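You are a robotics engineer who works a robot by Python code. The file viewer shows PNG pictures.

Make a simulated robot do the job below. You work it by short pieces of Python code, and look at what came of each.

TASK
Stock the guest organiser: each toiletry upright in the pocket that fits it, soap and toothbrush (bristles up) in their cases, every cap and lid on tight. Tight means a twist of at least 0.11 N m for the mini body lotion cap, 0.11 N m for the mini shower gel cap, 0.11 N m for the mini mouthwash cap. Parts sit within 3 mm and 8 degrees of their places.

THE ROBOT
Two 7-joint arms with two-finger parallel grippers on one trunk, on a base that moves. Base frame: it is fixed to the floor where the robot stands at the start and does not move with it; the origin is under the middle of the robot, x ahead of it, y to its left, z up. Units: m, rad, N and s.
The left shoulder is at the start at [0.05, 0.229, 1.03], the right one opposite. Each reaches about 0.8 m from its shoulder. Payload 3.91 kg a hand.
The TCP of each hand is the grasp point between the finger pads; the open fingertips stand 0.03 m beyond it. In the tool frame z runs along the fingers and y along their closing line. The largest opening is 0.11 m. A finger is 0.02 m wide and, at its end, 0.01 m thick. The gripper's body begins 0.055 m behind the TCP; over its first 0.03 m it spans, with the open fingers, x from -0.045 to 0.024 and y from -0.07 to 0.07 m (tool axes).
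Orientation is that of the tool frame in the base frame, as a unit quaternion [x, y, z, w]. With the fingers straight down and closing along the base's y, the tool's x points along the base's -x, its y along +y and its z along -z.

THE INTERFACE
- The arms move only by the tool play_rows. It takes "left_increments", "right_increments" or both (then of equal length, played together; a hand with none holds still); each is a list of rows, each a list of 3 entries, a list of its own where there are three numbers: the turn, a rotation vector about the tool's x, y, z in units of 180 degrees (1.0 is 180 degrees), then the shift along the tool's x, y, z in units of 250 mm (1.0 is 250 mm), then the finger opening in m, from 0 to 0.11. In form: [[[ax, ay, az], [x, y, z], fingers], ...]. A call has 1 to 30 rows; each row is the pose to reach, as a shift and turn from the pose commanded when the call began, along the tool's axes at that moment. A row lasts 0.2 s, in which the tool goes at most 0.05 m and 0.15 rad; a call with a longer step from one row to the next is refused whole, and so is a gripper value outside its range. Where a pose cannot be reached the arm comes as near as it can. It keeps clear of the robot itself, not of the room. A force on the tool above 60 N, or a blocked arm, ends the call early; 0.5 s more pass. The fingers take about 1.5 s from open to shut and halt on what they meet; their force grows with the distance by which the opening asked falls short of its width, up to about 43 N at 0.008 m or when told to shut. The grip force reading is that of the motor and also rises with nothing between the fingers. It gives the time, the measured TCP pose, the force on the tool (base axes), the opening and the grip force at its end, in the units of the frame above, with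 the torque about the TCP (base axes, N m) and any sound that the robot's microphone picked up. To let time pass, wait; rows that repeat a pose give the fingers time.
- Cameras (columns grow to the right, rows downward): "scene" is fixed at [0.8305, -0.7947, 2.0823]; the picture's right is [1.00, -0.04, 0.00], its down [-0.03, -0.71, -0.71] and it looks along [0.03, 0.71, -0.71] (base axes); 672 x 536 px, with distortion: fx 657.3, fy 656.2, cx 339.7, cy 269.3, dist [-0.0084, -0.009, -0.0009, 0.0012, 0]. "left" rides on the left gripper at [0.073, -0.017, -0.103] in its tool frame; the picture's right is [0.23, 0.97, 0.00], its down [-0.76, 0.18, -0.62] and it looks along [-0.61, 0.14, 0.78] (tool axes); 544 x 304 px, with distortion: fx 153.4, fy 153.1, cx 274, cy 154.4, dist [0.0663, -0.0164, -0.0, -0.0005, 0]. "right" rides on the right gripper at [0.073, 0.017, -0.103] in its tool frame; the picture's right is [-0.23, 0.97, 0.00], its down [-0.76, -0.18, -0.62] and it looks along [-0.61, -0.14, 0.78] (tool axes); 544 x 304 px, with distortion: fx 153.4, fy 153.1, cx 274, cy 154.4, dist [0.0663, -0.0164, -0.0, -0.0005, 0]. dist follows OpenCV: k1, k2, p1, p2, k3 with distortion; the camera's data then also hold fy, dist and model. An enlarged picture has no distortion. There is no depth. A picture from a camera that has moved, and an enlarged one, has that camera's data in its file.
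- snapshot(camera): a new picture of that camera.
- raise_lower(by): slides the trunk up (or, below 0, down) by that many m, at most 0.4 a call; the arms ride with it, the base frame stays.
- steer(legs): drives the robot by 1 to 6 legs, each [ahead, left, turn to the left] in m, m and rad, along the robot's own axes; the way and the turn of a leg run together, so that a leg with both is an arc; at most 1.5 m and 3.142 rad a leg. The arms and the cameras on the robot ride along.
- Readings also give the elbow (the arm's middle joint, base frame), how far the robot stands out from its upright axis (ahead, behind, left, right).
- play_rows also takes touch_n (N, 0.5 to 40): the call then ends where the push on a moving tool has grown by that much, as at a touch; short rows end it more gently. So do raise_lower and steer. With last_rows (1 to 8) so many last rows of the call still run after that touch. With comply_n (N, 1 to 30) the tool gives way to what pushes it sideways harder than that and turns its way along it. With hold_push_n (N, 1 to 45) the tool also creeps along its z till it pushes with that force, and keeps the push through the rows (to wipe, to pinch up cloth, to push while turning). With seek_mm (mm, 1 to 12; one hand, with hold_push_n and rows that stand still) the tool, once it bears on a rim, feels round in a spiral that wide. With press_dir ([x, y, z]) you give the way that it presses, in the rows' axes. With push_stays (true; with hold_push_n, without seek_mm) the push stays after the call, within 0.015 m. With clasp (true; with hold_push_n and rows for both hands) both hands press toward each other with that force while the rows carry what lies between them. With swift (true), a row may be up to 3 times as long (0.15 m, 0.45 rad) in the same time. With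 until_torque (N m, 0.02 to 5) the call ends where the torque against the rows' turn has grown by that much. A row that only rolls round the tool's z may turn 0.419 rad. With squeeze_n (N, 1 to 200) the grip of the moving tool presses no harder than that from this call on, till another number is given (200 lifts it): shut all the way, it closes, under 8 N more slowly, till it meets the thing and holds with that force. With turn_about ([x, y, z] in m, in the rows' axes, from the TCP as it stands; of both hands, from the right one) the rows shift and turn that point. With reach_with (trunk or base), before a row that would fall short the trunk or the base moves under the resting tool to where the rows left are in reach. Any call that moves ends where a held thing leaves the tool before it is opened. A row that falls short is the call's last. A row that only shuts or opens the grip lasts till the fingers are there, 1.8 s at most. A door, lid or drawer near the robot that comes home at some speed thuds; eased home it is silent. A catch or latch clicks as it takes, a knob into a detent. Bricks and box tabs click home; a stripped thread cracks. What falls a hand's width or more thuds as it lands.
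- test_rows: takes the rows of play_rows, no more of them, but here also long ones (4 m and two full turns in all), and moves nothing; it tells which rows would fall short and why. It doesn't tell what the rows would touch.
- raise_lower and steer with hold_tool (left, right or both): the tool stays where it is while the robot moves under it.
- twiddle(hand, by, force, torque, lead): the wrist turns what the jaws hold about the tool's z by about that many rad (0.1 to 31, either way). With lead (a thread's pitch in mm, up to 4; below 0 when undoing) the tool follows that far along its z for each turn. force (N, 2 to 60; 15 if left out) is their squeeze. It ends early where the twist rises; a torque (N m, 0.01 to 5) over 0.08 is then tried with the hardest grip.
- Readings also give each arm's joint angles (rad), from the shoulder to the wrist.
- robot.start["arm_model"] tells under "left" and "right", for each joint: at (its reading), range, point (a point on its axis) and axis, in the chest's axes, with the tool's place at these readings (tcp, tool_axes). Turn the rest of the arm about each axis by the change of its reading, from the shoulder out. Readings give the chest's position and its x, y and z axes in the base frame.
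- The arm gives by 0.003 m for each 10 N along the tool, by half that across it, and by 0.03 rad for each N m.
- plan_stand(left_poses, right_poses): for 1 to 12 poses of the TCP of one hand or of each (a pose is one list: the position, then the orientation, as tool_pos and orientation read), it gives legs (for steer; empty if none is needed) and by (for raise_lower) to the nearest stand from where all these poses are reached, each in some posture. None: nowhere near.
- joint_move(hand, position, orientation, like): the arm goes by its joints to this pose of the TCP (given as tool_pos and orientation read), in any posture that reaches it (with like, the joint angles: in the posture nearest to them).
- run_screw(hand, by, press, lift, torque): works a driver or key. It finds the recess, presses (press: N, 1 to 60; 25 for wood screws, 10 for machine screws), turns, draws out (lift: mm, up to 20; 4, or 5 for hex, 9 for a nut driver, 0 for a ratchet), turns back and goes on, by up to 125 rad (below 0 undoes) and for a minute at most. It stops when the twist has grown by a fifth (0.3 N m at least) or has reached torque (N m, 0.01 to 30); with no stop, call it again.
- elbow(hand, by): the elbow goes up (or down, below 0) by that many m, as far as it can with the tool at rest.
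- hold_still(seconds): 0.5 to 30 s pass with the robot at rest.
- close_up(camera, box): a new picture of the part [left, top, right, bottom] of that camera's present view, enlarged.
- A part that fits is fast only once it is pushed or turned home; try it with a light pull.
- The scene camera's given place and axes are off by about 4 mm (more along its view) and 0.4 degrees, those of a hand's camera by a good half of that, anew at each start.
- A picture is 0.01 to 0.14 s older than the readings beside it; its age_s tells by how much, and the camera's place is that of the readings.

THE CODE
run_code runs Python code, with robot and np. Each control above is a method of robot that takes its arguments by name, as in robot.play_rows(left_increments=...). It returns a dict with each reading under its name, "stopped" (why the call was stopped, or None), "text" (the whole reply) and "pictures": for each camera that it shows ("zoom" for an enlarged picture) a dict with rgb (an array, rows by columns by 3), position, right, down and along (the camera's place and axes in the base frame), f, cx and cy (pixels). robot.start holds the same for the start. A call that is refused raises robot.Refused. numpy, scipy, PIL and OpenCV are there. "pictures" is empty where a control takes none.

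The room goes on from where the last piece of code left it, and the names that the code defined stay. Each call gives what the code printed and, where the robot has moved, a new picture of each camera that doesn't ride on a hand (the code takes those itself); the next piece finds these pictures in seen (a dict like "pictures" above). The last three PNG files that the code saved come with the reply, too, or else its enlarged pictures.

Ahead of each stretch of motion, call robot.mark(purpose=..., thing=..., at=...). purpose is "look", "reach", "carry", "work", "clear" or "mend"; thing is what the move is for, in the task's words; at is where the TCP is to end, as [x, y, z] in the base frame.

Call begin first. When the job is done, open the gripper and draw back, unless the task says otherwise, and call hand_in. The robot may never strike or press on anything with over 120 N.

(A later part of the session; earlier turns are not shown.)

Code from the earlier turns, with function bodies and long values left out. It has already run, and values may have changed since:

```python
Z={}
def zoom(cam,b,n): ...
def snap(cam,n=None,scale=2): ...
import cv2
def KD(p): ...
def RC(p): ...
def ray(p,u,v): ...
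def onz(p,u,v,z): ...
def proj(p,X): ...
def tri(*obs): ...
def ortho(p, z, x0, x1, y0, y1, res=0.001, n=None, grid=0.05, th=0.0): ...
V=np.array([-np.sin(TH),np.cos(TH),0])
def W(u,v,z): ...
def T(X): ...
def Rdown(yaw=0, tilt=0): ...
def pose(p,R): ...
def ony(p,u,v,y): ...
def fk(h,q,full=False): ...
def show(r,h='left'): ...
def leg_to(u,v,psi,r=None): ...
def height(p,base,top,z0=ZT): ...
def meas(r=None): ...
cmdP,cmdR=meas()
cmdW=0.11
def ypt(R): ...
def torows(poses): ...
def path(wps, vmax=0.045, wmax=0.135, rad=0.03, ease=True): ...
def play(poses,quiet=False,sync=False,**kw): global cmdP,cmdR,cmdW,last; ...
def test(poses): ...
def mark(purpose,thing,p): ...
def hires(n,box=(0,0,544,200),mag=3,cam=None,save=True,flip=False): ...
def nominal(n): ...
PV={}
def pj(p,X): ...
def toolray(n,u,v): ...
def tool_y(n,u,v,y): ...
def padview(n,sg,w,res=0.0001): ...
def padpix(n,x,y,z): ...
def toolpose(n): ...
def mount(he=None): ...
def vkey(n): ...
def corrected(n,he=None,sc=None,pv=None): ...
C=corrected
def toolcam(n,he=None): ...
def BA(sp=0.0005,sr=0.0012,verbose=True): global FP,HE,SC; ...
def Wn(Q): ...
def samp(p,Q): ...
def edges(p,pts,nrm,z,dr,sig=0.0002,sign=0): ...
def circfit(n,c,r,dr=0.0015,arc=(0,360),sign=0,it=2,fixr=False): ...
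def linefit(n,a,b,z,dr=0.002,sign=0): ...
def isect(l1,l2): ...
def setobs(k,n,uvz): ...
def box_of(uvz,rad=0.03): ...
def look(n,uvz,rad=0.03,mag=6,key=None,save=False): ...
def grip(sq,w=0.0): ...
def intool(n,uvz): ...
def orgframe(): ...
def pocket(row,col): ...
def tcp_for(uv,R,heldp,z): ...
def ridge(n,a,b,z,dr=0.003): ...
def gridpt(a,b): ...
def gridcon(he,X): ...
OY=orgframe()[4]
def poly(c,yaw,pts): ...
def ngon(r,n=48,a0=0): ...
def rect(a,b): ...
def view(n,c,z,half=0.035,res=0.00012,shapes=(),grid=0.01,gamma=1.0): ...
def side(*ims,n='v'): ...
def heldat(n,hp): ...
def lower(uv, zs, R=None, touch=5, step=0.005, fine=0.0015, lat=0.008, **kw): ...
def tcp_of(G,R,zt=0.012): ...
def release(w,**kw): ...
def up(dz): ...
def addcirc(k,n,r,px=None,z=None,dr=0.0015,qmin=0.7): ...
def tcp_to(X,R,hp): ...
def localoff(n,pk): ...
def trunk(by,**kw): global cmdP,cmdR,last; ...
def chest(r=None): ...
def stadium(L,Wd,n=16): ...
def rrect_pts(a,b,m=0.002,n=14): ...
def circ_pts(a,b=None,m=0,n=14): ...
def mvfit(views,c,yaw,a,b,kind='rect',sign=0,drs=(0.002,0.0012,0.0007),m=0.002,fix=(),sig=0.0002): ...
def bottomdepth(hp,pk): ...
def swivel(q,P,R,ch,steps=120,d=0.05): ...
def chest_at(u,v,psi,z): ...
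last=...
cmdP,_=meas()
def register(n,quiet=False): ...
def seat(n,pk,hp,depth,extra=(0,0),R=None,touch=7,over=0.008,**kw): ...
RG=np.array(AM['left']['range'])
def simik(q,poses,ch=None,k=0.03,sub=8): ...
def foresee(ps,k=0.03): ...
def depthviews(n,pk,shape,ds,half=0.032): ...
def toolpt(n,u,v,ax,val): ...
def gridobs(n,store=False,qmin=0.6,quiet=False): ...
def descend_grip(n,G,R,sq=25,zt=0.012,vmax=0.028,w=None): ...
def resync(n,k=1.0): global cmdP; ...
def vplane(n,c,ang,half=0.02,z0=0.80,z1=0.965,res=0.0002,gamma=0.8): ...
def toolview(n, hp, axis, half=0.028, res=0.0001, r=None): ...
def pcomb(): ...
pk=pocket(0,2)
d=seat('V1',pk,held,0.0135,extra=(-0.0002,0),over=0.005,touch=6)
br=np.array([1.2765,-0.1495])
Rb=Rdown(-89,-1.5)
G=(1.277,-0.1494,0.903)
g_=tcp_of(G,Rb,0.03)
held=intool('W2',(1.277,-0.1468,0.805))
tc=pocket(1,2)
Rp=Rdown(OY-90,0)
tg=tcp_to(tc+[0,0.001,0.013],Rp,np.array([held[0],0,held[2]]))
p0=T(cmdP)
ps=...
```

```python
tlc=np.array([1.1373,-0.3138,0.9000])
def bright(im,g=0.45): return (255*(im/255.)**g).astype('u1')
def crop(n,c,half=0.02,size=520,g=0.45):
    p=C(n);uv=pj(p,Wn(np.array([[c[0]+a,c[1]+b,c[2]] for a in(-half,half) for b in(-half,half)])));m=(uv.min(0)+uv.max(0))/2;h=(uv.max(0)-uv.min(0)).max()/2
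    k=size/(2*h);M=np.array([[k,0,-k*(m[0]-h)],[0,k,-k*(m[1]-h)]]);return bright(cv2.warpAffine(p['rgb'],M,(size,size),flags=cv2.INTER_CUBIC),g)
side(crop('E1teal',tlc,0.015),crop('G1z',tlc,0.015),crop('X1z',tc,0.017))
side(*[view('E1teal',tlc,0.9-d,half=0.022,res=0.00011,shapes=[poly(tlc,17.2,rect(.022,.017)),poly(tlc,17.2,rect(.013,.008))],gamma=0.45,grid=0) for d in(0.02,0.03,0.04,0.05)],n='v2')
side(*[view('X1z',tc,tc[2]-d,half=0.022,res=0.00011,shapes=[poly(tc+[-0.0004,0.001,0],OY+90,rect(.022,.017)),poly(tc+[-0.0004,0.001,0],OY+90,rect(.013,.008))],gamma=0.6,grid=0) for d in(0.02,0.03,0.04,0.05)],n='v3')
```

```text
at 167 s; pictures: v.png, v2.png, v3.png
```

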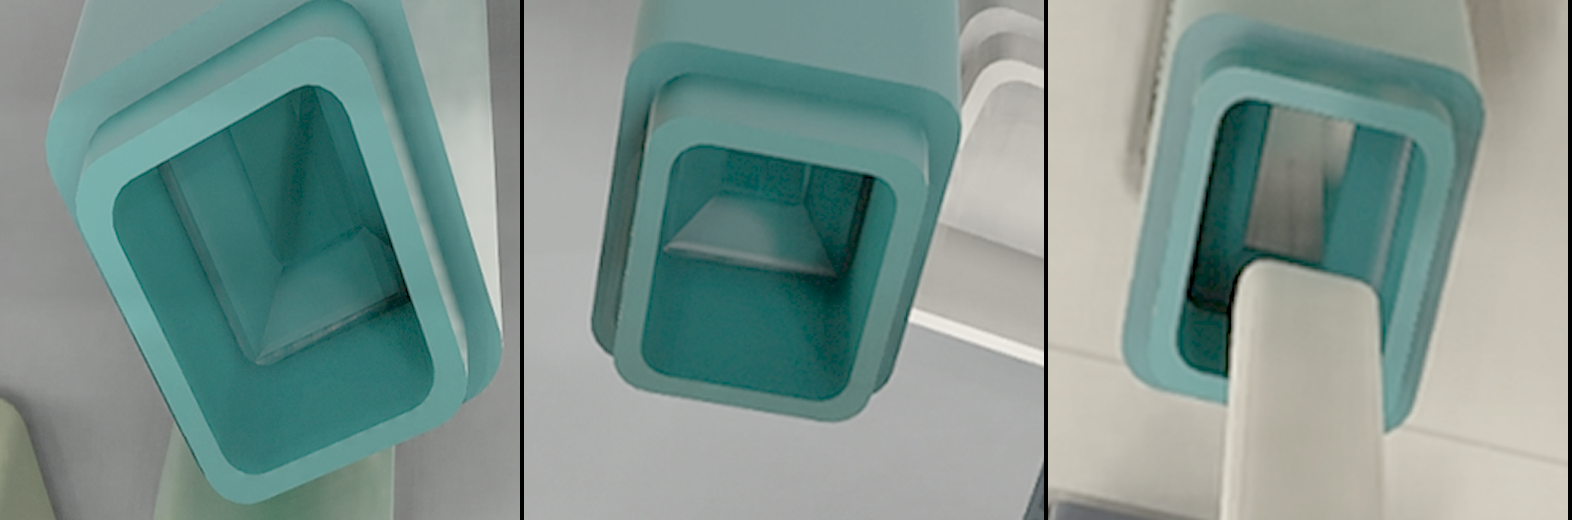

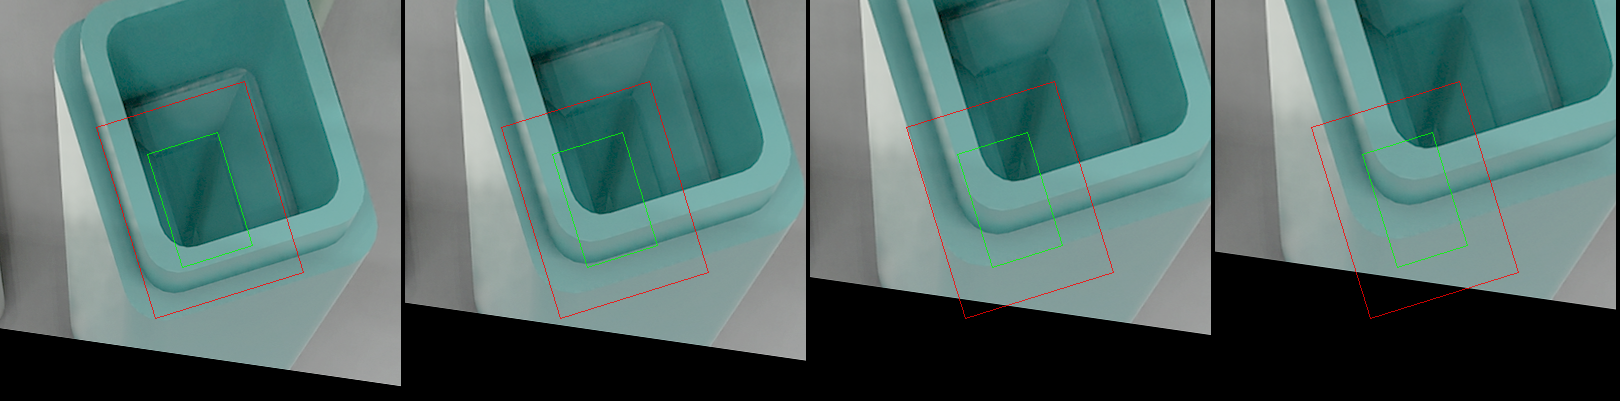

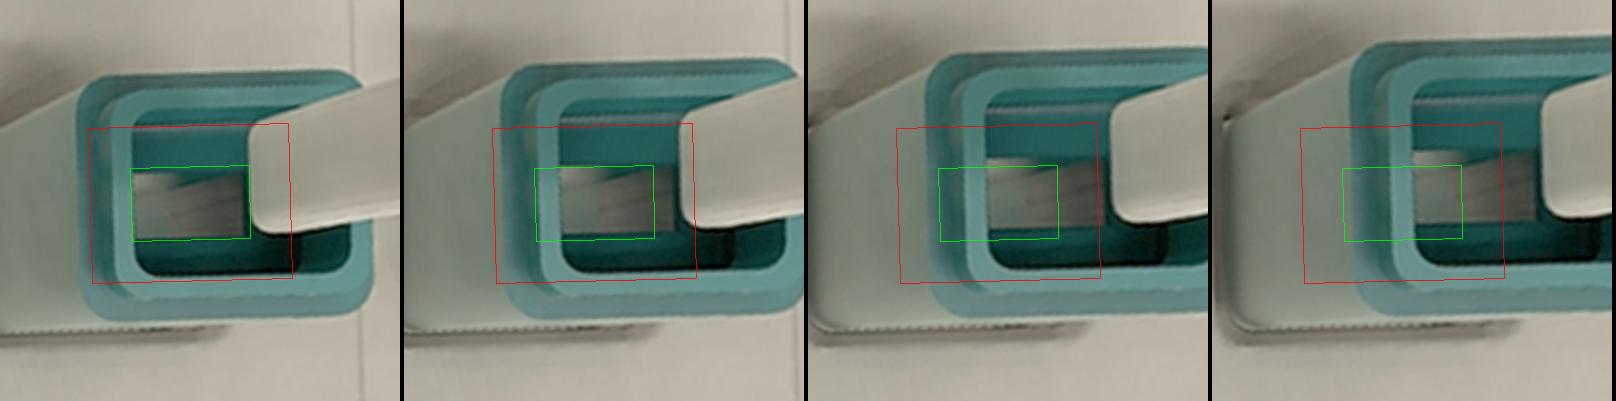

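```python
held=np.array([0.0005,-0.0004,0.1290])
resync('X1');Rp=Rdown(OY,0)
tcx=tc+[-0.0004,0.0006,0]
tg=tcp_to(tcx+[0,0,0.005],Rp,held)
ps=path([(tg,Rp,None)],wmax=0.145)
if foresee(ps)>1.0:
    play(ps)
    hires('X2',(0,0,544,210),3,save=False)
    look('X2z',tc,0.035,key='X2',save=False);register('X2')
    b=heldat('X2z',held);yw=ypt(C('X2z')['tr']);print(tc,b,yw)
    side(view('X2z',tc,tc[2],half=0.022,res=0.0001,shapes=[poly(tc,OY,rect(.017,.022))],gamma=0.6),view('X2z',b,b[2],half=0.022,res=0.0001,shapes=[poly(b,OY,rect(.006,.011))],gamma=0.6))
    zoom('scene',[415,195,527,285],'sb')
    side(vplane('sb',tc,0,z0=0.86,z1=1.02),vplane('X2z',tc,90,z0=0.86,z1=1.02),n='v2')
```

```text
lowest elbow [0.9361 0.1167 1.2152] end q [ 0.8118  2.1993 -1.4249  0.749   2.2163 -1.5639  0.0335] end elbow [0.9361 0.1122 1.2216] margins [1.96 0.37 1.14 0.71 0.65 0.4  1.56] miss 0.0 mm | 13 every row is in reach
t 170.4 stopped: None | uvz [1.2355 0.1283 1.0405] w 0.0106 gf 19.6 F [ 0.5338 -0.3392 -0.7   ] Tq [ 0.0097 -0.0024  0.    ]
   q [0.757, 2.206, -1.47, 0.749, 2.307, -1.536, 0.012] elbow [0.9357 0.1086 1.2278] chest [ 0.4596 -0.0261  1.1051]
   ypt [ 1.6283  0.0979 -0.1291] err mm [-0.6528  2.3782 -1.    ] deg [-0.1264 -0.1014  0.1373] ["left joints allow a turn about the tool's z of: [2.967, -3.142]"]
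X2 (641, 1668, 3) 12
X2z (356, 538, 3) 2
reg X2 10 [-0.0864 -1.8339  0.4155] [-0.0158  0.0189  0.0343] rms px 0.15
[1.2361 0.1249 0.9075] [1.2355 0.1259 0.9127] [ 1.7512  0.1055 -0.1498]
sb {'f': 3919.8, 'cx': -446.9, 'cy': 443.4} (538, 672, 3)
at 170 s; pictures: scene, v.png, sb.png, v2.png
```

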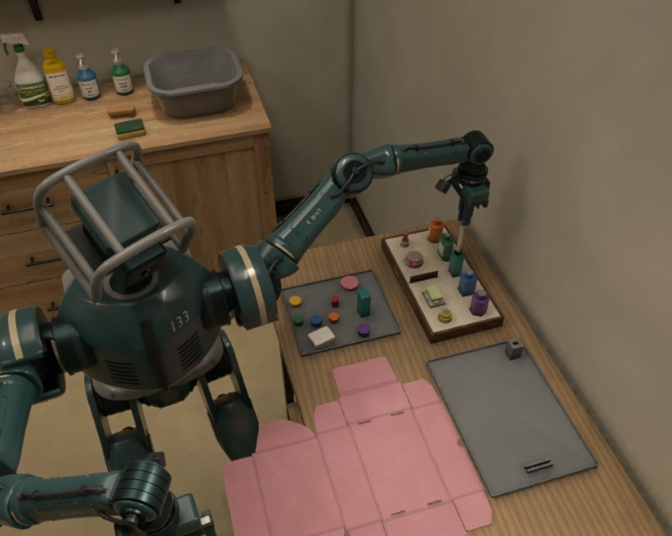

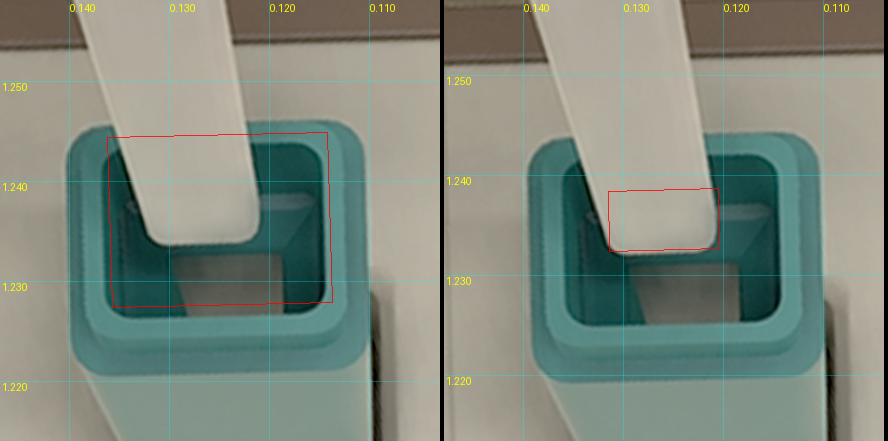

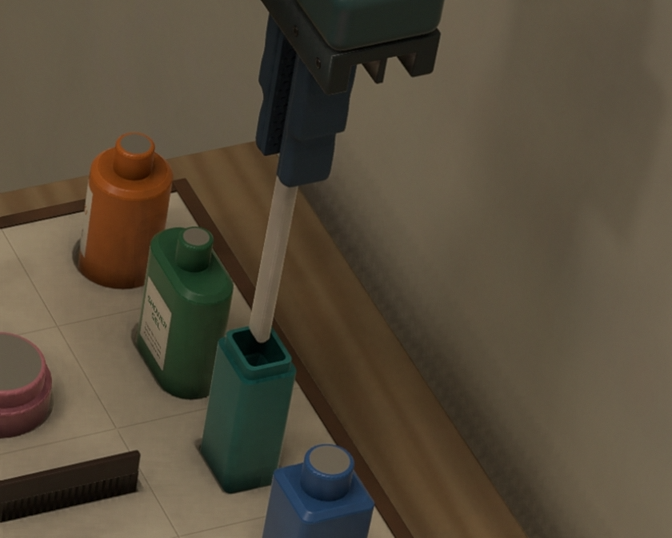

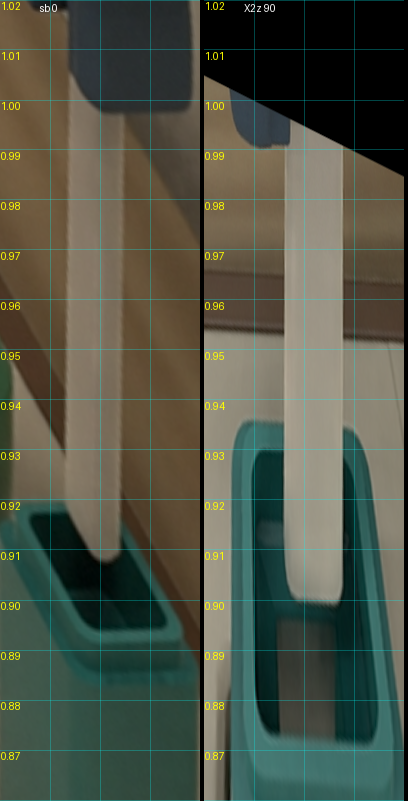

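```python
resync('X2');p0=T(cmdP)
lower(p0[:2]+[0.0003,-0.0006],(0.946,0.937),touch=6,quiet=True)
d=bottomdepth(held,tc);print(T(last['left_tool_pos']))
look('X3',tc,0.035,save=True)
```

```text
stopped bottom at [1.2355 0.1261 0.8127] depth 94.8 F [ 0.1946 -0.873   2.3   ] w 0.0106
[1.2357 0.1265 0.9417]
X3 (465, 539, 3) 2
at 176 s; pictures: scene, X3.png
```

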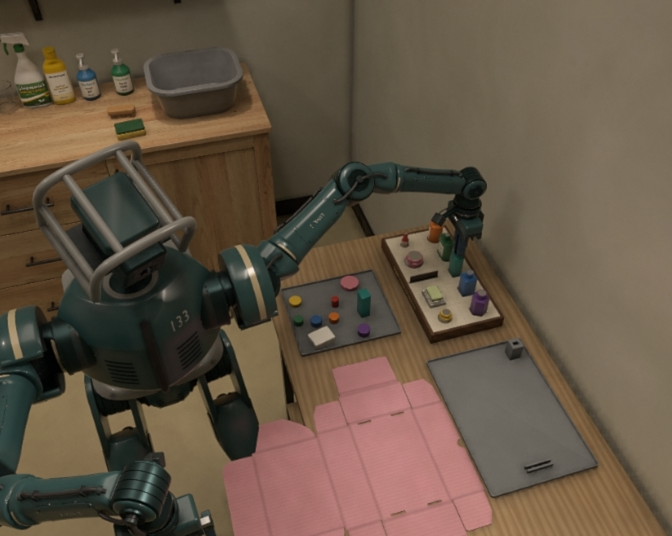

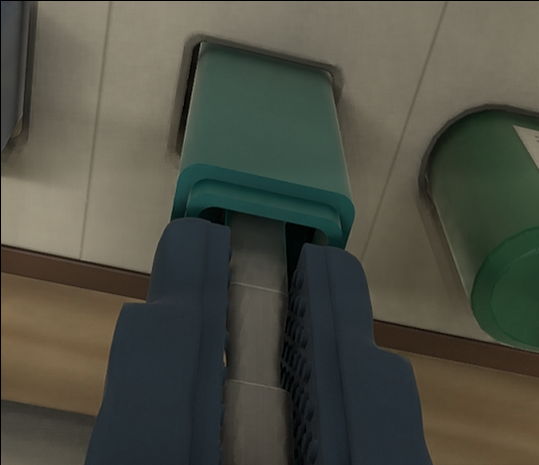

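```python
hires('X2w',(0,0,544,110),3,save=False);Z['X2w']['key']='X2'
CP={}
init=dict(
 yellow=[('caps',112,203),('H1',1461,501)],
 green=[('caps',127,294),('X1',70,110)],
 blue=[('caps',212,293),('X1',178,160)],
 orange=[('caps',298,281),('X1',272,188)],
 red=[('caps',303,195),('X1',246,95),('H1',1427,447)],
 pink=[('caps',372,114),('H1',1238,481),('F1',1408,356)],
 purple=[('caps',440,335),('X1',412,304),('R1',383,233)],
 soap=[('caps',238,374),('X1',214,262)],
 teal=[('caps',441,170),('X1',336,232),('R1',170,98)])
R0=dict(yellow=.031,green=.024,blue=.028,orange=.026,red=.019,pink=.047,purple=.031)
for k,v in init.items():
    X,e=tri(*[(C(n),a,b) for n,a,b in v]);CP[k]=T(X);print(k,T(X),np.round(e*1000,1))
ims=[]
for k in init:
    ims.append(np.vstack([view(n,CP[k],CP[k][2],half=0.0319,res=0.00034,grid=0,shapes=[poly(CP[k],0,ngon(R0[k]/2))] if k in R0 else [poly(CP[k],*dict(soap=(15,rect(.056,.042)),teal=(8,rect(.026,.030)))[k])])[:187,:187] for n in('caps',init[k][1][0])]))
side(*ims)
NK={}
for k,pk_,z,r,vs in [('purple',pocket(1,0),0.898,.0199,['R1','J1']),('blue',pocket(1,1),0.902,.017,['R1','L1']),('green',pocket(1,3),0.907,.0116,['X1','J1']),('orange',pocket(1,4),0.904,.0138,['D2','J1'])
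   ,('yellow',pocket(0,0),0.860,.0212,['V1','X1']),('pink',pocket(0,3),0.857,.040,['V1','N1','P1']),('red',pocket(0,4),0.878,.0095,['V1','P1'])]:
    for n in vs+['X2']:
        if n not in PV: register(n)
    NK[k]=mvfit(vs+['X2'],[pk_[0],pk_[1],z],0,r,r,'circ',drs=(0.0018,0.001,0.0007));print('   ',k,(NK[k][0]-pk_)*1000)
```

```text
X2w (351, 1668, 3) 8
yellow [0.8081 0.1582 0.8148] [0.2 0.2]
green [0.8003 0.0898 0.82  ] [0.7 0.7]
blue [0.8437 0.0776 0.8202] [0.1 0.1]
orange [0.8894 0.0745 0.8191] [0.3 0.3]
red [0.9059 0.1236 0.8279] [1.  0.6 1.5]
pink [0.9619 0.1819 0.816 ] [1.3 0.4 1.7]
purple [0.9508 0.0178 0.8203] [0.2 0.6 0.7]
soap [0.841  0.0187 0.8259] [2.2 2.2]
teal [0.9682 0.0808 0.8765] [0.9 0.4 1.1]
reg J1 6 [ 0.9829 -0.9268  0.3591] [ 0.0581  0.0175 -0.0445] rms px 0.15
fit ['R1', 'J1', 'X2'] [ 1.2414 -0.0163  0.8978] yaw 0.00 size [20.17 19.9 ] q [0.71 0.75 1.  ]
    purple [ 1.5768 -1.4502 62.2606]
fit ['R1', 'L1', 'X2'] [1.2392 0.0542 0.9013] yaw 0.00 size [17.26 17.  ] q [0.61 0.86 1.  ]
    blue [ 1.2361 -0.8363 65.6844]
fit ['X1', 'J1', 'X2'] [1.2342 0.1946 0.9076] yaw -0.00 size [11.78 11.6 ] q [1.   0.79 0.57]
    green [-0.06   -0.1814 72.0452]
reg D2 3 [ 0.0767 -2.2245 -0.0781] [-0.0117 -0.0035  0.0049] rms px 0.09
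fit ['D2', 'J1', 'X2'] [1.2341 0.2665 0.9033] yaw 0.00 size [14.23 13.8 ] q [0.68 0.91 1.  ]
    orange [ 1.7134  1.8818 67.7078]
fit ['V1', 'X1', 'X2'] [ 1.1504 -0.018   0.8581] yaw -0.00 size [21.37 21.2 ] q [1.   0.96 0.2 ]
    yellow [ 0.4317 -0.766  22.4961]
fit ['V1', 'N1', 'P1', 'X2'] [1.1453 0.1921 0.8573] yaw 0.00 size [40.25 40.  ] q [0.98 0.89 0.89 0.88]
    pink [ 0.7589 -0.3471 21.7685]
fit ['V1', 'P1', 'X2'] [1.1434 0.2631 0.8779] yaw -0.00 size [9.6 9.5] q [1. 1. 1.]
    red [ 0.6951  0.7811 42.2955]
at 176 s; pictures: v.png
```

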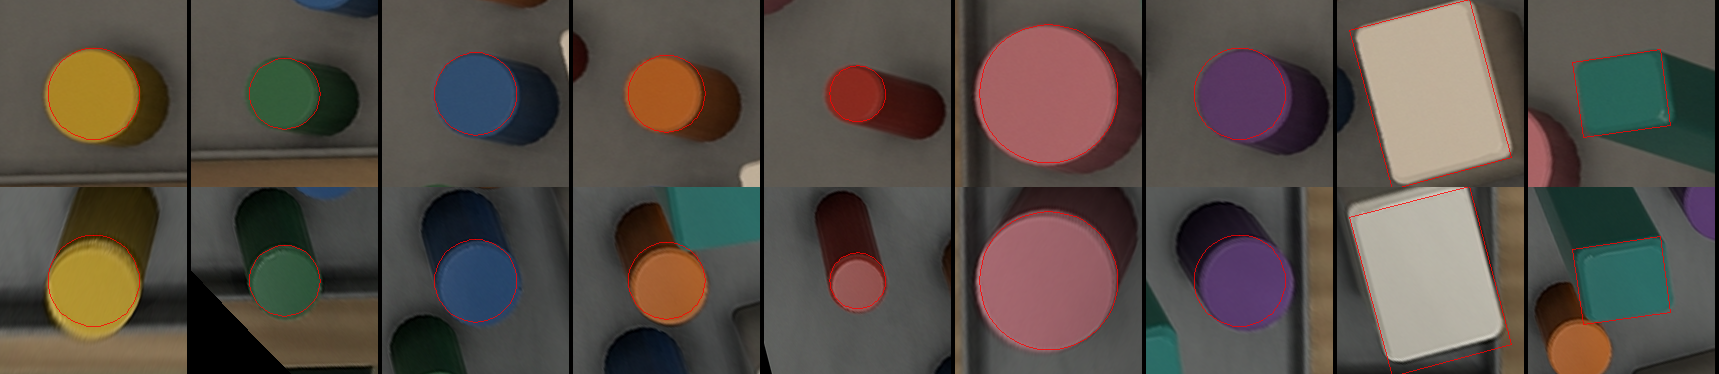

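```python
print('wall',T(onz(C('W1'),1040,150,0.80)),T(onz(C('W1'),945,420,0.80)),T(onz(C('X1'),1090,100,0.80)))
save=(cmdP.copy(),cmdR,cmdW)
def simseq(q,ch,seq,start=None):
    global cmdP,cmdR
    keep=(cmdP,cmdR)
    if start: cmdP,cmdR=start
    for name,wps in seq:
        ps=path(wps,rad=0.04);o=simik(q,ps,ch);Q=np.array([x[0] for x in o]);q=Q[-1];cmdP,cmdR=ps[-1][:2]
        print('%-9s n%2d'%(name,len(ps)),'q',np.round(q,2),'mg',np.round(np.minimum(Q-RG[:,0],RG[:,1]-Q).min(0),2),'elb',np.round(o[-1][1],2),'low %.2f'%min(x[1][2] for x in o),'dq %.2f'%np.abs(np.diff(Q,axis=0)).max(),'miss %.0f'%(1000*max(x[2] for x in o)))
    end=(cmdP,cmdR);cmdP,cmdR=keep;return q,end
def P3(c,z): return (c[0],c[1],z)
DV=0.345
q,end=simseq(last['left_joint angles'],chest(),[('out',[(up(0.075),None,None),((1.05,-0.03,1.0),Rdown(0),None),((0.80,0.09-DV,0.93),Rdown(0),None)])])
chC=(chest()[0]+V*DV,chest()[1]);st=(end[0]+V*DV,end[1])
def pick(k,y,zt=0.94): return (k+'Cap',[(up2(),None,None),(P3(CP[k],zt),Rdown(y),None),(P3(CP[k],0.836),None,None)])
seq=[('green',[(P3(CP['green'],0.836),None,None)]),
 ('gcarry',[(P3(CP['green'],0.92),None,None),((1.05,0.2,0.96),Rdown(75),None),(P3(pocket(1,3),0.965),Rdown(140),None),(P3(pocket(1,3),0.928),None,None)]),
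 ('gturn',[(P3(pocket(1,3),0.927),Rdown(20),None),(P3(pocket(1,3),0.926),Rdown(-100),None),(P3(pocket(1,3),0.925),Rdown(-170),None)]),
 ('yellow',[(P3(pocket(1,3),0.97),None,None),((1.0,0.17,0.96),Rdown(-120),None),(P3(CP['yellow'],0.92),Rdown(-80),None),(P3(CP['yellow'],0.836),None,None)]),
 ('ycarry',[(P3(CP['yellow'],0.93),None,None),((1.0,0.05,0.94),Rdown(-55),None),(P3(pocket(0,0),0.92),Rdown(-35),None),(P3(pocket(0,0),0.88),None,None)]),
 ('orange',[(P3(pocket(0,0),0.94),None,None),(P3(CP['orange'],0.93),Rdown(-30),None),(P3(CP['orange'],0.836),None,None)]),
 ('ocarry',[(P3(CP['orange'],0.93),None,None),(P3(pocket(1,4),0.96),Rdown(0),None),(P3(pocket(1,4),0.92),None,None)]),
 ('red',[(P3(pocket(1,4),0.96),None,None),(P3(CP['red'],0.93),Rdown(-30),None),(P3(CP['red'],0.84),None,None)]),
 ('rcarry',[(P3(CP['red'],0.92),None,None),(P3(pocket(0,4),0.93),Rdown(0),None),(P3(pocket(0,4),0.89),None,None)]),
 ('pink',[(P3(pocket(0,4),0.93),None,None),(P3(CP['pink'],0.92),Rdown(0),None),(P3(CP['pink'],0.836),None,None)]),
 ('pcarry',[(P3(CP['pink'],0.91),None,None),(P3(pocket(0,3),0.92),Rdown(0),None),(P3(pocket(0,3),0.88),None,None)]),
 ('soap',[(P3(pocket(0,3),0.94),None,None),(P3(CP['soap'],0.93),Rdown(-75),None),(P3(CP['soap'],0.84),None,None)]),
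 ('scarry',[(P3(CP['soap'],0.93),None,None),(P3(pocket(0,1),0.93),Rdown(1.5),None),(P3(pocket(0,1),0.88),None,None)]),
 ('blue',[(P3(pocket(0,1),0.94),None,None),(P3(CP['blue'],0.93),Rdown(0),None),(P3(CP['blue'],0.836),None,None)]),
 ]
q,end=simseq(q,chC,seq,st)
```

```text
wall [ 1.3663 -0.0618  0.8   ] [ 1.3814 -0.2312  0.8   ] [1.3607 0.24   0.8   ]
out       n16 q [ 1.2   1.51 -1.13  2.48  1.61 -1.63  2.39] mg [1.57 0.06 0.92 0.01 0.58 0.33 0.61] elb [ 1.   -0.04  1.1 ] low 1.10 dq 0.28 miss 0
green     n 4 q [ 0.99  1.48 -1.32  2.43  1.28 -1.4   2.4 ] mg [1.81 1.05 1.24 0.04 1.32 0.43 0.6 ] elb [1.   0.3  1.08] low 1.08 dq 0.13 miss 0
gcarry    n22 q [-0.19  2.05 -0.84  1.03  2.64 -1.12  2.88] mg [0.96 0.42 1.29 0.04 0.22 0.44 0.07] elb [0.98 0.3  1.23] low 1.09 dq 0.38 miss 0
gturn     n42 q [ 0.61  1.81 -0.95  1.03  1.91 -1.4  -2.28] mg [0.98 0.52 1.62 0.99 0.25 0.61 0.18] elb [0.99 0.37 1.16] low 1.16 dq 0.13 miss 0
yellow    n16 q [-0.06  1.92 -0.54  2.61  1.22 -0.97  1.09] mg [ 1.09  0.26  1.55 -0.14  0.87  0.54  0.73] elb [0.99 0.32 1.2 ] low 1.16 dq 0.34 miss 0
ycarry    n13 q [-0.97  2.04  0.31  0.98  2.23 -1.18  0.39] mg [ 0.18  0.31  2.03 -0.15  0.63  0.75  1.96] elb [0.98 0.21 1.17] low 1.17 dq 0.28 miss 0
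orange    n11 q [-0.09  1.75 -0.32  2.21  1.47 -1.14  1.54] mg [0.25 0.53 2.22 0.27 0.66 0.69 1.46] elb [1.   0.32 1.15] low 1.15 dq 0.25 miss 0
ocarry    n13 q [ 0.6   1.97 -1.22  1.11  2.15 -1.24  0.53] mg [1.12 0.36 1.35 0.27 0.71 0.7  1.48] elb [0.98 0.4  1.2 ] low 1.18 dq 0.21 miss 0
red       n12 q [ 0.28  1.93 -0.81  2.3   1.51 -0.96  1.45] mg [1.43 0.32 1.4  0.19 0.72 0.71 1.55] elb [0.98 0.36 1.2 ] low 1.20 dq 0.21 miss 0
rcarry    n10 q [ 0.66  2.16 -1.37  1.61  2.09 -1.01  0.78] mg [1.47 0.28 1.2  0.19 0.76 0.92 1.59] elb [0.95 0.43 1.23] low 1.22 dq 0.16 miss 0
pink      n 9 q [ 0.37  2.12 -1.12  2.23  1.64 -0.74  1.65] mg [1.52 0.24 1.24 0.25 0.77 0.94 1.35] elb [0.96 0.39 1.25] low 1.24 dq 0.16 miss 0
pcarry    n 8 q [ 0.53  2.01 -1.15  1.55  2.02 -1.05  0.93] mg [1.56 0.29 1.42 0.26 0.81 0.89 1.41] elb [0.97 0.39 1.21] low 1.21 dq 0.18 miss 0
soap      n15 q [ 0.42  1.21 -0.53  2.14  1.25 -1.67  0.84] mg [1.51 0.45 1.45 0.34 0.82 0.15 2.07] elb [0.99 0.28 1.01] low 1.01 dq 0.32 miss 0
scarry    n15 q [ 0.35  1.47 -0.34  1.24  1.48 -1.55  1.16] mg [1.5  0.89 2.06 0.34 1.2  0.16 1.82] elb [1.   0.32 1.08] low 1.01 dq 0.12 miss 0
blue      n12 q [-0.1   1.46 -0.16  2.32  1.3  -1.45  2.19] mg [1.05 0.65 2.06 0.16 1.04 0.35 0.79] elb [1.   0.33 1.07] low 1.07 dq 0.25 miss 0
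at 176 s; pictures: none, as the robot has not moved
```

```python
DV=0.385;DZ=0.065
ch1=(chest()[0]+[0,0,DZ],chest()[1])
q,end=simseq(last['left_joint angles'],ch1,[('out',[((1.10,0.03,1.0),Rdown(0),None),((0.80,0.09-DV,0.92),Rdown(0),None)])],(cmdP+[0,0,DZ],cmdR))
chC=(ch1[0]+V*DV,ch1[1]);st=(end[0]+V*DV,end[1])
seq=[('green',[(P3(CP['green'],0.836),None,None)]),
 ('gcarry',[(P3(CP['green'],0.90),None,None),((0.92,0.17,0.92),Rdown(30),None),((1.1,0.2,0.96),Rdown(90),None),(P3(pocket(1,3),0.965),Rdown(130),None),(P3(pocket(1,3),0.928),None,None)]),
 ('gturn',[(P3(pocket(1,3),0.927),Rdown(20),None),(P3(pocket(1,3),0.926),Rdown(-100),None),(P3(pocket(1,3),0.925),Rdown(-180),None)]),
 ('pink',[(P3(pocket(1,3),0.97),None,None),(P3(CP['pink'],0.92),Rdown(-90),None),(P3(CP['pink'],0.836),None,None)]),
 ('pcarry',[(P3(CP['pink'],0.91),None,None),(P3(pocket(0,3),0.92),Rdown(-45),None),(P3(pocket(0,3),0.88),None,None)]),
 ('red',[(P3(pocket(0,3),0.93),None,None),(P3(CP['red'],0.92),Rdown(-45),None),(P3(CP['red'],0.84),None,None)]),
 ('rcarry',[(P3(CP['red'],0.92),None,None),(P3(pocket(0,4),0.93),Rdown(-10),None),(P3(pocket(0,4),0.89),None,None)]),
 ('orange',[(P3(pocket(0,4),0.94),None,None),(P3(CP['orange'],0.92),Rdown(-10),None),(P3(CP['orange'],0.836),None,None)]),
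 ('ocarry',[(P3(CP['orange'],0.92),None,None),(P3(pocket(1,4),0.96),Rdown(0),None),(P3(pocket(1,4),0.92),None,None)]),
 ('yellow',[(P3(pocket(1,4),0.96),None,None),((0.92,0.17,0.91),Rdown(0,10),None),(P3(CP['yellow'],0.88),Rdown(0,10),None),(P3(CP['yellow'],0.836),None,None)]),
 ('ycarry',[(P3(CP['yellow'],0.88),None,None),((0.9,0.02,0.90),Rdown(-15,10),None),(P3(pocket(0,0),0.92),Rdown(-35,10),None),(P3(pocket(0,0),0.88),None,None)]),
 ('soap',[(P3(pocket(0,0),0.93),None,None),(P3(CP['soap'],0.92),Rdown(-75),None),(P3(CP['soap'],0.84),None,None)]),
 ('scarry',[(P3(CP['soap'],0.92),None,None),(P3(pocket(0,1),0.93),Rdown(1.5),None),(P3(pocket(0,1),0.88),None,None)]),
 ('blue',[(P3(pocket(0,1),0.94),None,None),(P3(CP['blue'],0.92),Rdown(0),None),(P3(CP['blue'],0.836),None,None)]),
 ]
q,end=simseq(q,chC,seq,st)
```

```text
out       n16 q [ 0.53  1.27 -0.67  2.32  1.3  -1.66  2.34] mg [1.61 0.05 0.89 0.09 0.6  0.35 0.67] elb [ 0.99 -0.07  1.09] low 1.09 dq 0.26 miss 0
green     n 4 q [ 0.39  1.21 -0.8   2.21  1.07 -1.48  2.3 ] mg [1.54 1.3  1.77 0.21 1.62 0.39 0.67] elb [0.98 0.32 1.06] low 1.06 dq 0.09 miss 0
gcarry    n21 q [-0.37  1.83 -0.43  0.94  2.31 -1.14  2.88] mg [0.79 0.47 1.57 0.19 0.55 0.45 0.11] elb [1.   0.34 1.23] low 1.07 dq 0.31 miss 0
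gturn     n42 q [ 0.17  1.65 -0.57  0.94  1.88 -1.3  -2.42] mg [0.8  0.74 1.99 0.9  0.57 0.7  0.19] elb [1.   0.37 1.19] low 1.19 dq 0.13 miss 0
pink      n16 q [-0.43  2.11 -0.61  2.08  1.64 -0.41  0.26] mg [0.72 0.32 1.66 0.37 0.75 0.67 0.58] elb [0.97 0.3  1.3 ] low 1.20 dq 0.22 miss 0
pcarry    n10 q [-0.1   1.93 -0.79  1.44  2.22 -0.82  0.11] mg [0.82 0.33 1.71 0.38 0.58 1.16 2.82] elb [0.99 0.36 1.27] low 1.27 dq 0.18 miss 0
red       n10 q [-0.79  2.44 -0.31  2.11  1.76 -0.22  1.29] mg [0.36 0.13 1.74 0.34 0.6  1.16 1.71] elb [0.92 0.19 1.32] low 1.28 dq 0.21 miss 0
rcarry    n10 q [ 0.18  2.03 -1.17  1.55  2.29 -0.75  0.57] mg [0.5  0.17 1.39 0.32 0.54 1.21 1.8 ] elb [0.98 0.4  1.29] low 1.29 dq 0.24 miss 0
orange    n11 q [-0.87  2.38 -0.07  2.01  1.79 -0.4   1.91] mg [0.28 0.18 1.4  0.41 0.55 1.2  1.09] elb [0.93 0.19 1.3 ] low 1.30 dq 0.21 miss 0
ocarry    n13 q [ 0.27  1.84 -1.06  1.06  2.26 -1.09  0.55] mg [0.38 0.21 1.5  0.42 0.59 0.89 1.14] elb [0.99 0.39 1.24] low 1.24 dq 0.20 miss 0
yellow    n13 q [-1.07  2.1   0.25  2.43  0.94 -1.01  2.9 ] mg [0.09 0.18 1.48 0.01 0.6  0.88 0.1 ] elb [0.98 0.23 1.23] low 1.23 dq 0.38 miss 0
ycarry    n13 q [-1.15  2.24  0.07  0.98  2.57 -0.77  0.34] mg [0.   0.32 2.19 0.03 0.29 0.96 0.16] elb [0.96 0.19 1.23] low 1.23 dq 0.37 miss 0
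soap      n11 q [-1.    2.44  0.2   1.92  1.81 -0.55  0.89] mg [0.09 0.13 2.37 0.53 0.3  1.21 2.11] elb [0.92 0.16 1.28] low 1.25 dq 0.19 miss 0
scarry    n14 q [-1.04  2.02  0.18  1.05  2.33 -0.98  0.98] mg [0.12 0.16 2.37 0.52 0.53 0.95 1.97] elb [0.99 0.25 1.22] low 1.22 dq 0.15 miss 0
blue      n11 q [-0.91  2.38  0.05  2.11  1.54 -0.48  2.41] mg [0.23 0.19 2.38 0.34 0.57 0.93 0.59] elb [0.93 0.18 1.29] low 1.24 dq 0.24 miss 0
at 176 s; pictures: none, as the robot has not moved
```

```python
mark('clear','toothbrush',up(0.065))
release(0.028,quiet=True)
trunk(0.068)
hires('Y0',(0,0,544,210),3)
ps=path([((1.10,0.03,1.0),Rdown(0),0.034),((CP['green'][0],CP['green'][1]-DV,0.915),Rdown(0),0.038)],rad=0.05)
if foresee(ps)>1.0:
    mark('reach','mini shower gel cap',(CP['green'][0],CP['green'][1],0.836))
    play(ps)
    cv_=T(last['chest position']);hd=last['robot x, y, heading'][2]
    d_=W(0.457-cv_[0],DV,0)[:2];L=[float(np.cos(hd)*d_[0]+np.sin(hd)*d_[1]),float(-np.sin(hd)*d_[0]+np.cos(hd)*d_[1]),0.0];print(L)
    last=robot.steer(legs=[L]);show(last);print(last['text'].split('trunk travel')[1])
    cmdP,Rm=meas();print(ypt(Rm))
    hires('Y1',(0,0,544,210),3)
```

```text
t 178.7 stopped: None | uvz [1.2361 0.1261 1.0092] w 0.0277 gf 0.0 F [-0.558   0.2422 -1.3   ] Tq [-0.0218 -0.0049 -0.02  ]
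   q [0.932, 2.152, -1.709, 0.876, 2.292, -1.311, 0.054] elbow [0.9439 0.1201 1.2611] chest [ 0.4593 -0.0268  1.1727]
Y0 (641, 1668, 3) 12
lowest elbow [ 0.9898 -0.0631  1.083 ] end q [ 0.4553  1.253  -0.6134  2.3142  1.2689 -1.6641  2.3192] end elbow [ 0.9898 -0.0631  1.083 ] margins [1.53 0.06 0.89 0.1  0.59 0.34 0.68] miss 0.0 mm | 16 every row is in reach
t 182.5 stopped: None | uvz [ 0.8005 -0.2939  0.9143] w 0.0374 gf 0.1 F [ 0.5341 -0.7515 -0.3   ] Tq [0. 0. 0.]
   q [-0.663, 2.248, 0.159, 2.313, 1.599, -0.78, 2.445] elbow [ 0.9518 -0.1454  1.3184] chest [ 0.4588 -0.0257  1.1748]
   ypt [-0.1052 -0.1137  0.0139] err mm [ 0.2069  1.359  -0.7   ] deg [ 0.014   0.1137 -0.1052] ["left joints allow a turn about the tool's z of: [5.411, -0.524]"]
[-0.3812524247461063, 0.05361813632137401, 0.0]
t 185.1 stopped: None | uvz [0.7983 0.0918 0.9147] w 0.0374 gf 0.0 F [0.2177 0.8733 0.    ] Tq [-0.0073  0.0121 -0.01  ]
   q [-0.663, 2.248, 0.157, 2.313, 1.597, -0.778, 2.443] elbow [0.9493 0.2465 1.3173] chest [0.4565 0.3595 1.1743]
 left (down, up): [-0.394, 0.109]
robot x, y, heading: [0.358, 0.4568, -1.181]
stands out: [0.557, 0.295, 0.543, 0.354]
chest position: [0.356, 0.4593, 1.1743]
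chest axes: [[0.3821, -0.9241, -0.0006], [0.9241, 0.3821, 0.0003], [0.0, -0.0007, 1.0]]
[ 0.1362  0.0997 -0.1279]
Y1 (641, 1668, 3) 12
at 185 s; pictures: scene, Y0.png, Y1.png
```

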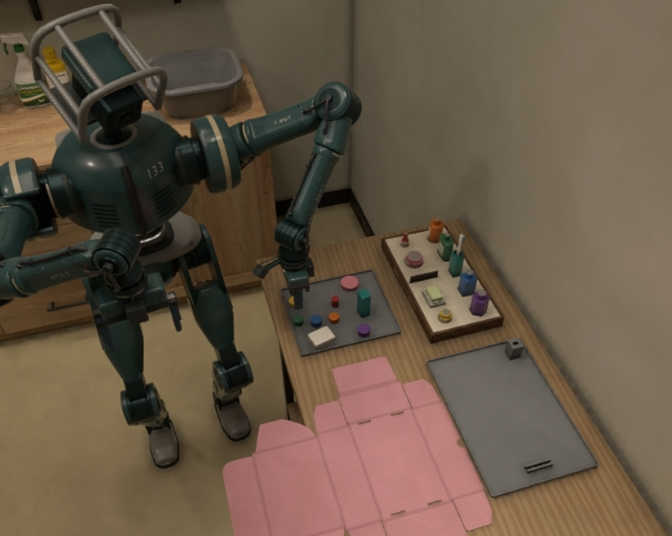

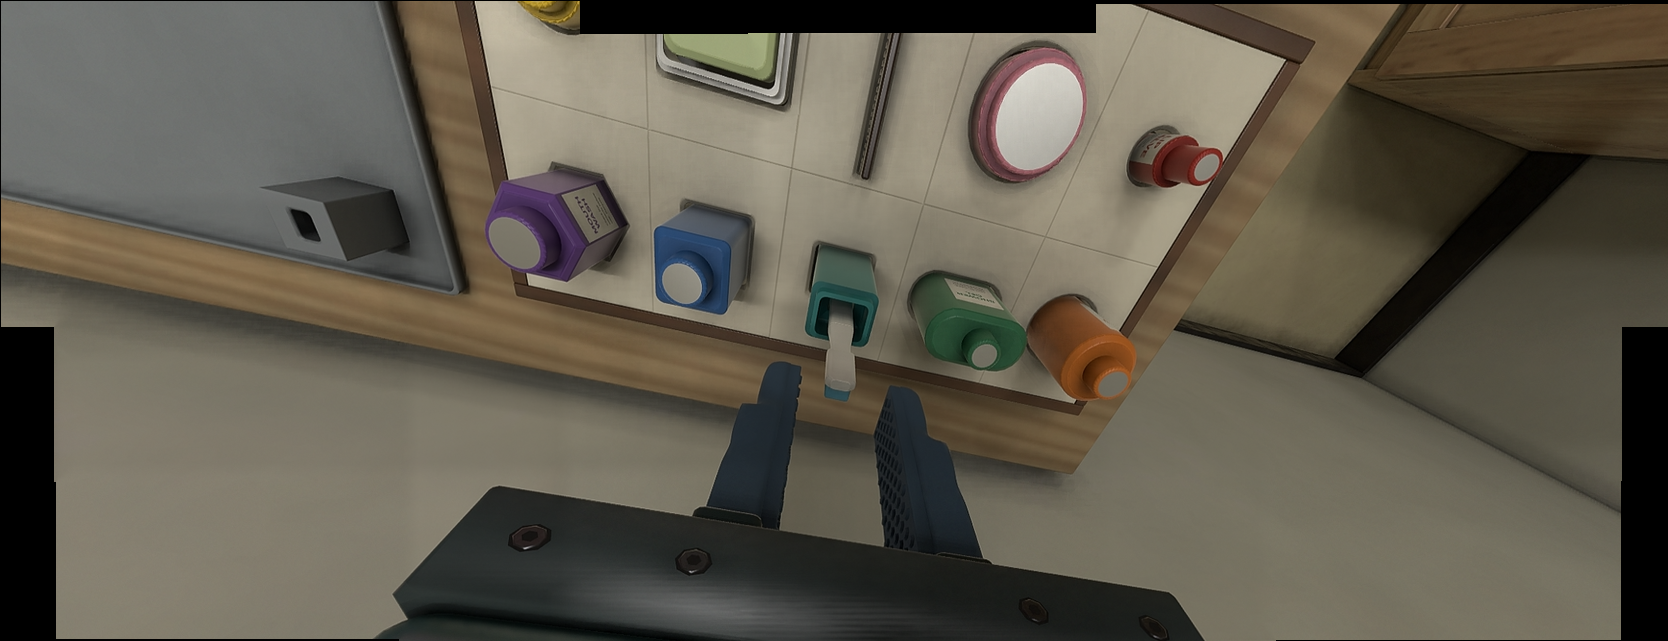

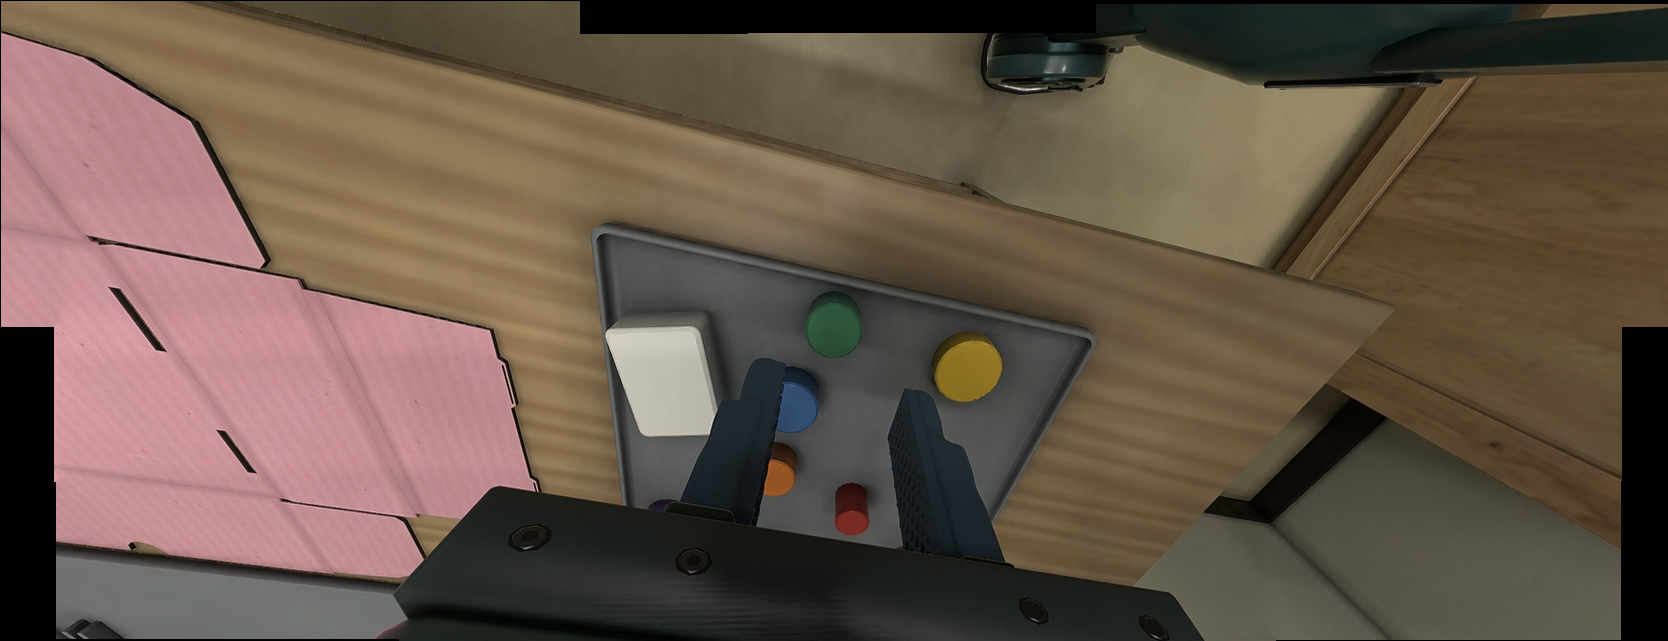

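```python
g=CP['green'].copy()
look('Y1z',g,0.03,key='Y1');look('Y1y',CP['yellow'],0.03,key='Y1');look('Y1s',CP['soap'],0.04,key='Y1')
f0=mvfit(['Y1z'],g,0,.024,.024,'circ',fix=(2,),drs=(0.002,0.001,0.0007))
play(path([((f0[0][0],f0[0][1],0.86),Rdown(0),None)],vmax=0.03))
hires('Y2',(0,0,544,210),3,save=False)
look('Y2z',g,0.03,key='Y2',save=True)
f1=mvfit(['Y2z'],f0[0],0,.024,.024,'circ',fix=(2,),drs=(0.002,0.001,0.0007))
side(*[view(n,f1[0],z,half=0.02,res=0.0001,shapes=[poly(f1[0],0,ngon(0.012))],gamma=0.6,grid=0.005) for n in('Y1z','Y2z') for z in(0.820,0.8035)])
```

```text
Y1z (326, 538, 3) 2
Y1y (301, 534, 3) 4
Y1s (385, 534, 3) 2
fit ['Y1z'] [0.8003 0.0889 0.82  ] yaw 0.00 size [24.91 24.  ] q [1.]
t 186.3 stopped: None | uvz [0.8004 0.0899 0.8609] w 0.0374 gf 0.0 F [-0.097   0.0242 -0.1   ] Tq [ 0.0388  0.0316 -0.01  ]
   q [-0.899, 2.281, 0.201, 2.234, 1.419, -0.675, 2.569] elbow [0.9444 0.2101 1.2855] chest [0.4564 0.3607 1.1743]
   ypt [ 0.1362  0.0997 -0.1279] err mm [0.1288 1.0079 0.9   ] deg [-0.1278 -0.0998  0.1363] ["left joints allow a turn about the tool's z of: [5.585, -0.524]"]
Y2 (641, 1668, 3) 12
Y2z (382, 539, 3) 2
fit ['Y2z'] [0.7998 0.09   0.82  ] yaw -0.00 size [24.9 24. ] q [0.98]
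at 186 s; pictures: scene, Y2z.png, v.png
```

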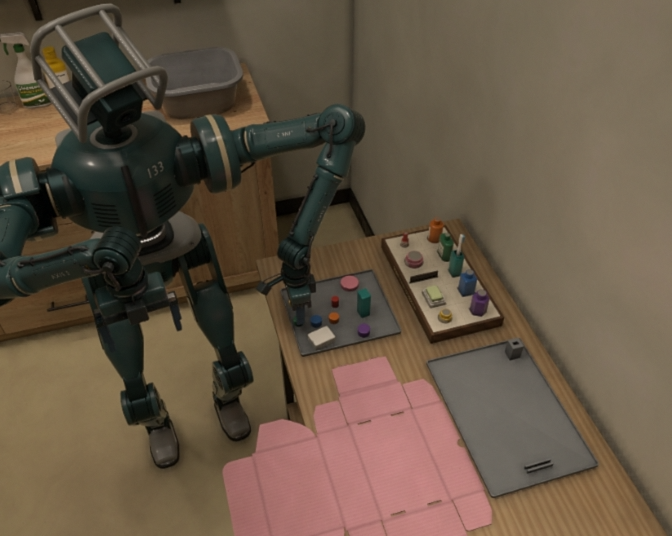

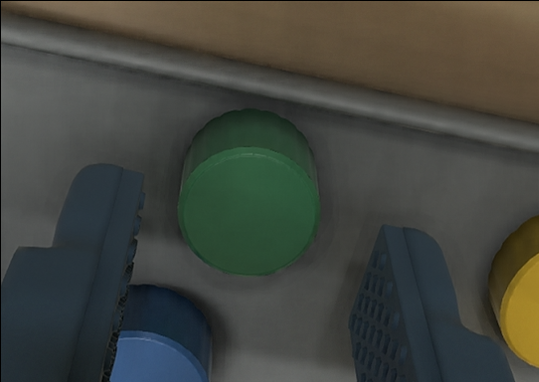

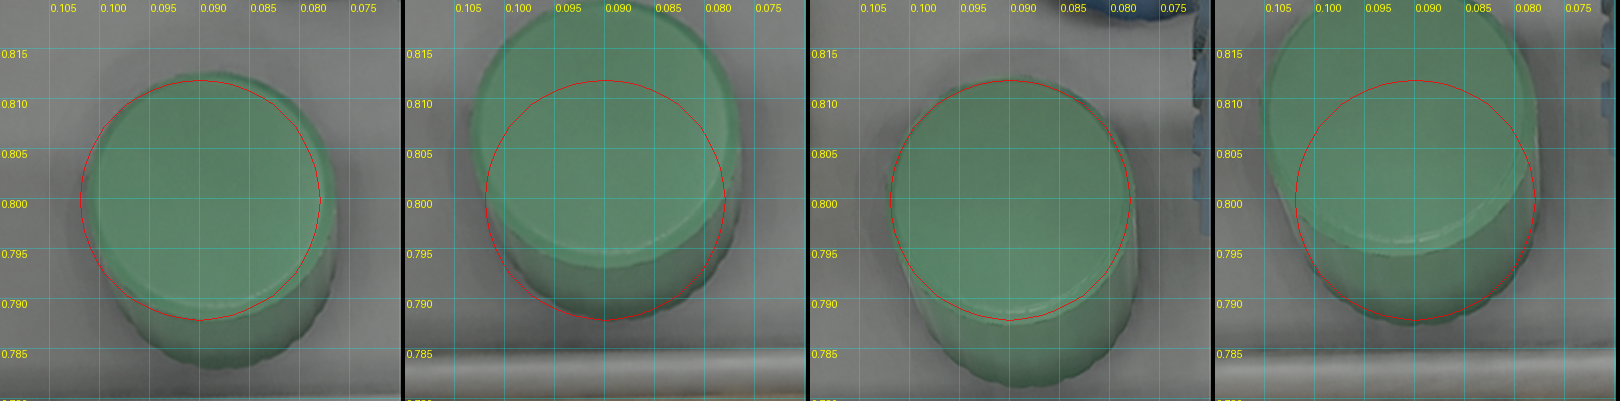

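```python
ZF=0.8035
c=f1[0].copy()
descend_grip('Y2z',(c[0],c[1],0.8075),Rdown(0),sq=20,zt=0.03,vmax=0.02)
look('Y3',c,0.03,save=True)
f2=mvfit(['Y3'],c,0,.0249,.0249,'circ',fix=(2,),drs=(0.002,0.001,0.0007))
held=intool('Y3',(f2[0][0],f2[0][1],ZF));print(held*1000,intool('Y3',(c[0],c[1],ZF))*1000,ypt(C('Y3')['tr']))
nk=NK['green'][0];Rp=Rdown(125);tg=tcp_to(nk+[0,0.001,0.012],Rp,held);print(tg)
p0=T(cmdP)
ps=path([((p0[0]+0.005,p0[1]+0.003,0.895),None,None),((0.93,0.17,0.925),Rdown(25),None),((1.12,0.215,0.965),Rdown(85),None),((tg[0],tg[1],tg[2]+0.018),Rp,None),(tg,None,None)],rad=0.04)
foresee(ps)
```

```text
resync [0.5611 1.9356 0.6497]
t 188.5 stopped: None | uvz [0.7988 0.0895 0.8379] w 0.0241 gf 17.0 F [-0.1946  0.873  -0.4   ] Tq [-0.0291  0.0073 -0.02  ]
   q [-1.005, 2.299, 0.232, 2.197, 1.339, -0.642, 2.635] elbow [0.9422 0.1938 1.2677] chest [0.4564 0.3606 1.1743]
   ypt [ 0.1362  0.0997 -0.1279] err mm [-1.0491 -0.4495  0.4   ] deg [-0.1278 -0.0998  0.1363] ["left joints allow a turn about the tool's z of: [5.76, -0.349]"]
Y3 (403, 539, 3) 2
fit ['Y3'] [0.8003 0.0906 0.82  ] yaw -0.00 size [24.98 24.9 ] q [0.93]
[-1.2184  0.193  34.82  ] [-0.7914 -0.4414 34.8193] [0.1352 0.0207 0.0416]
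(np.float64(1.2350645169917611), np.float64(0.1947158702925167), np.float64(0.9544526419890745))
lowest elbow [0.9952 0.3526 1.2331] end q [-0.2928  1.8119 -0.365   0.9058  2.1946 -1.2321  2.8201] end elbow [0.9952 0.3526 1.2331] margins [0.26 0.29 1.62 0.21 0.58 0.76 0.18] miss 0.0 mm | 20 every row is in reach
at 189 s; pictures: scene, Y3.png
```

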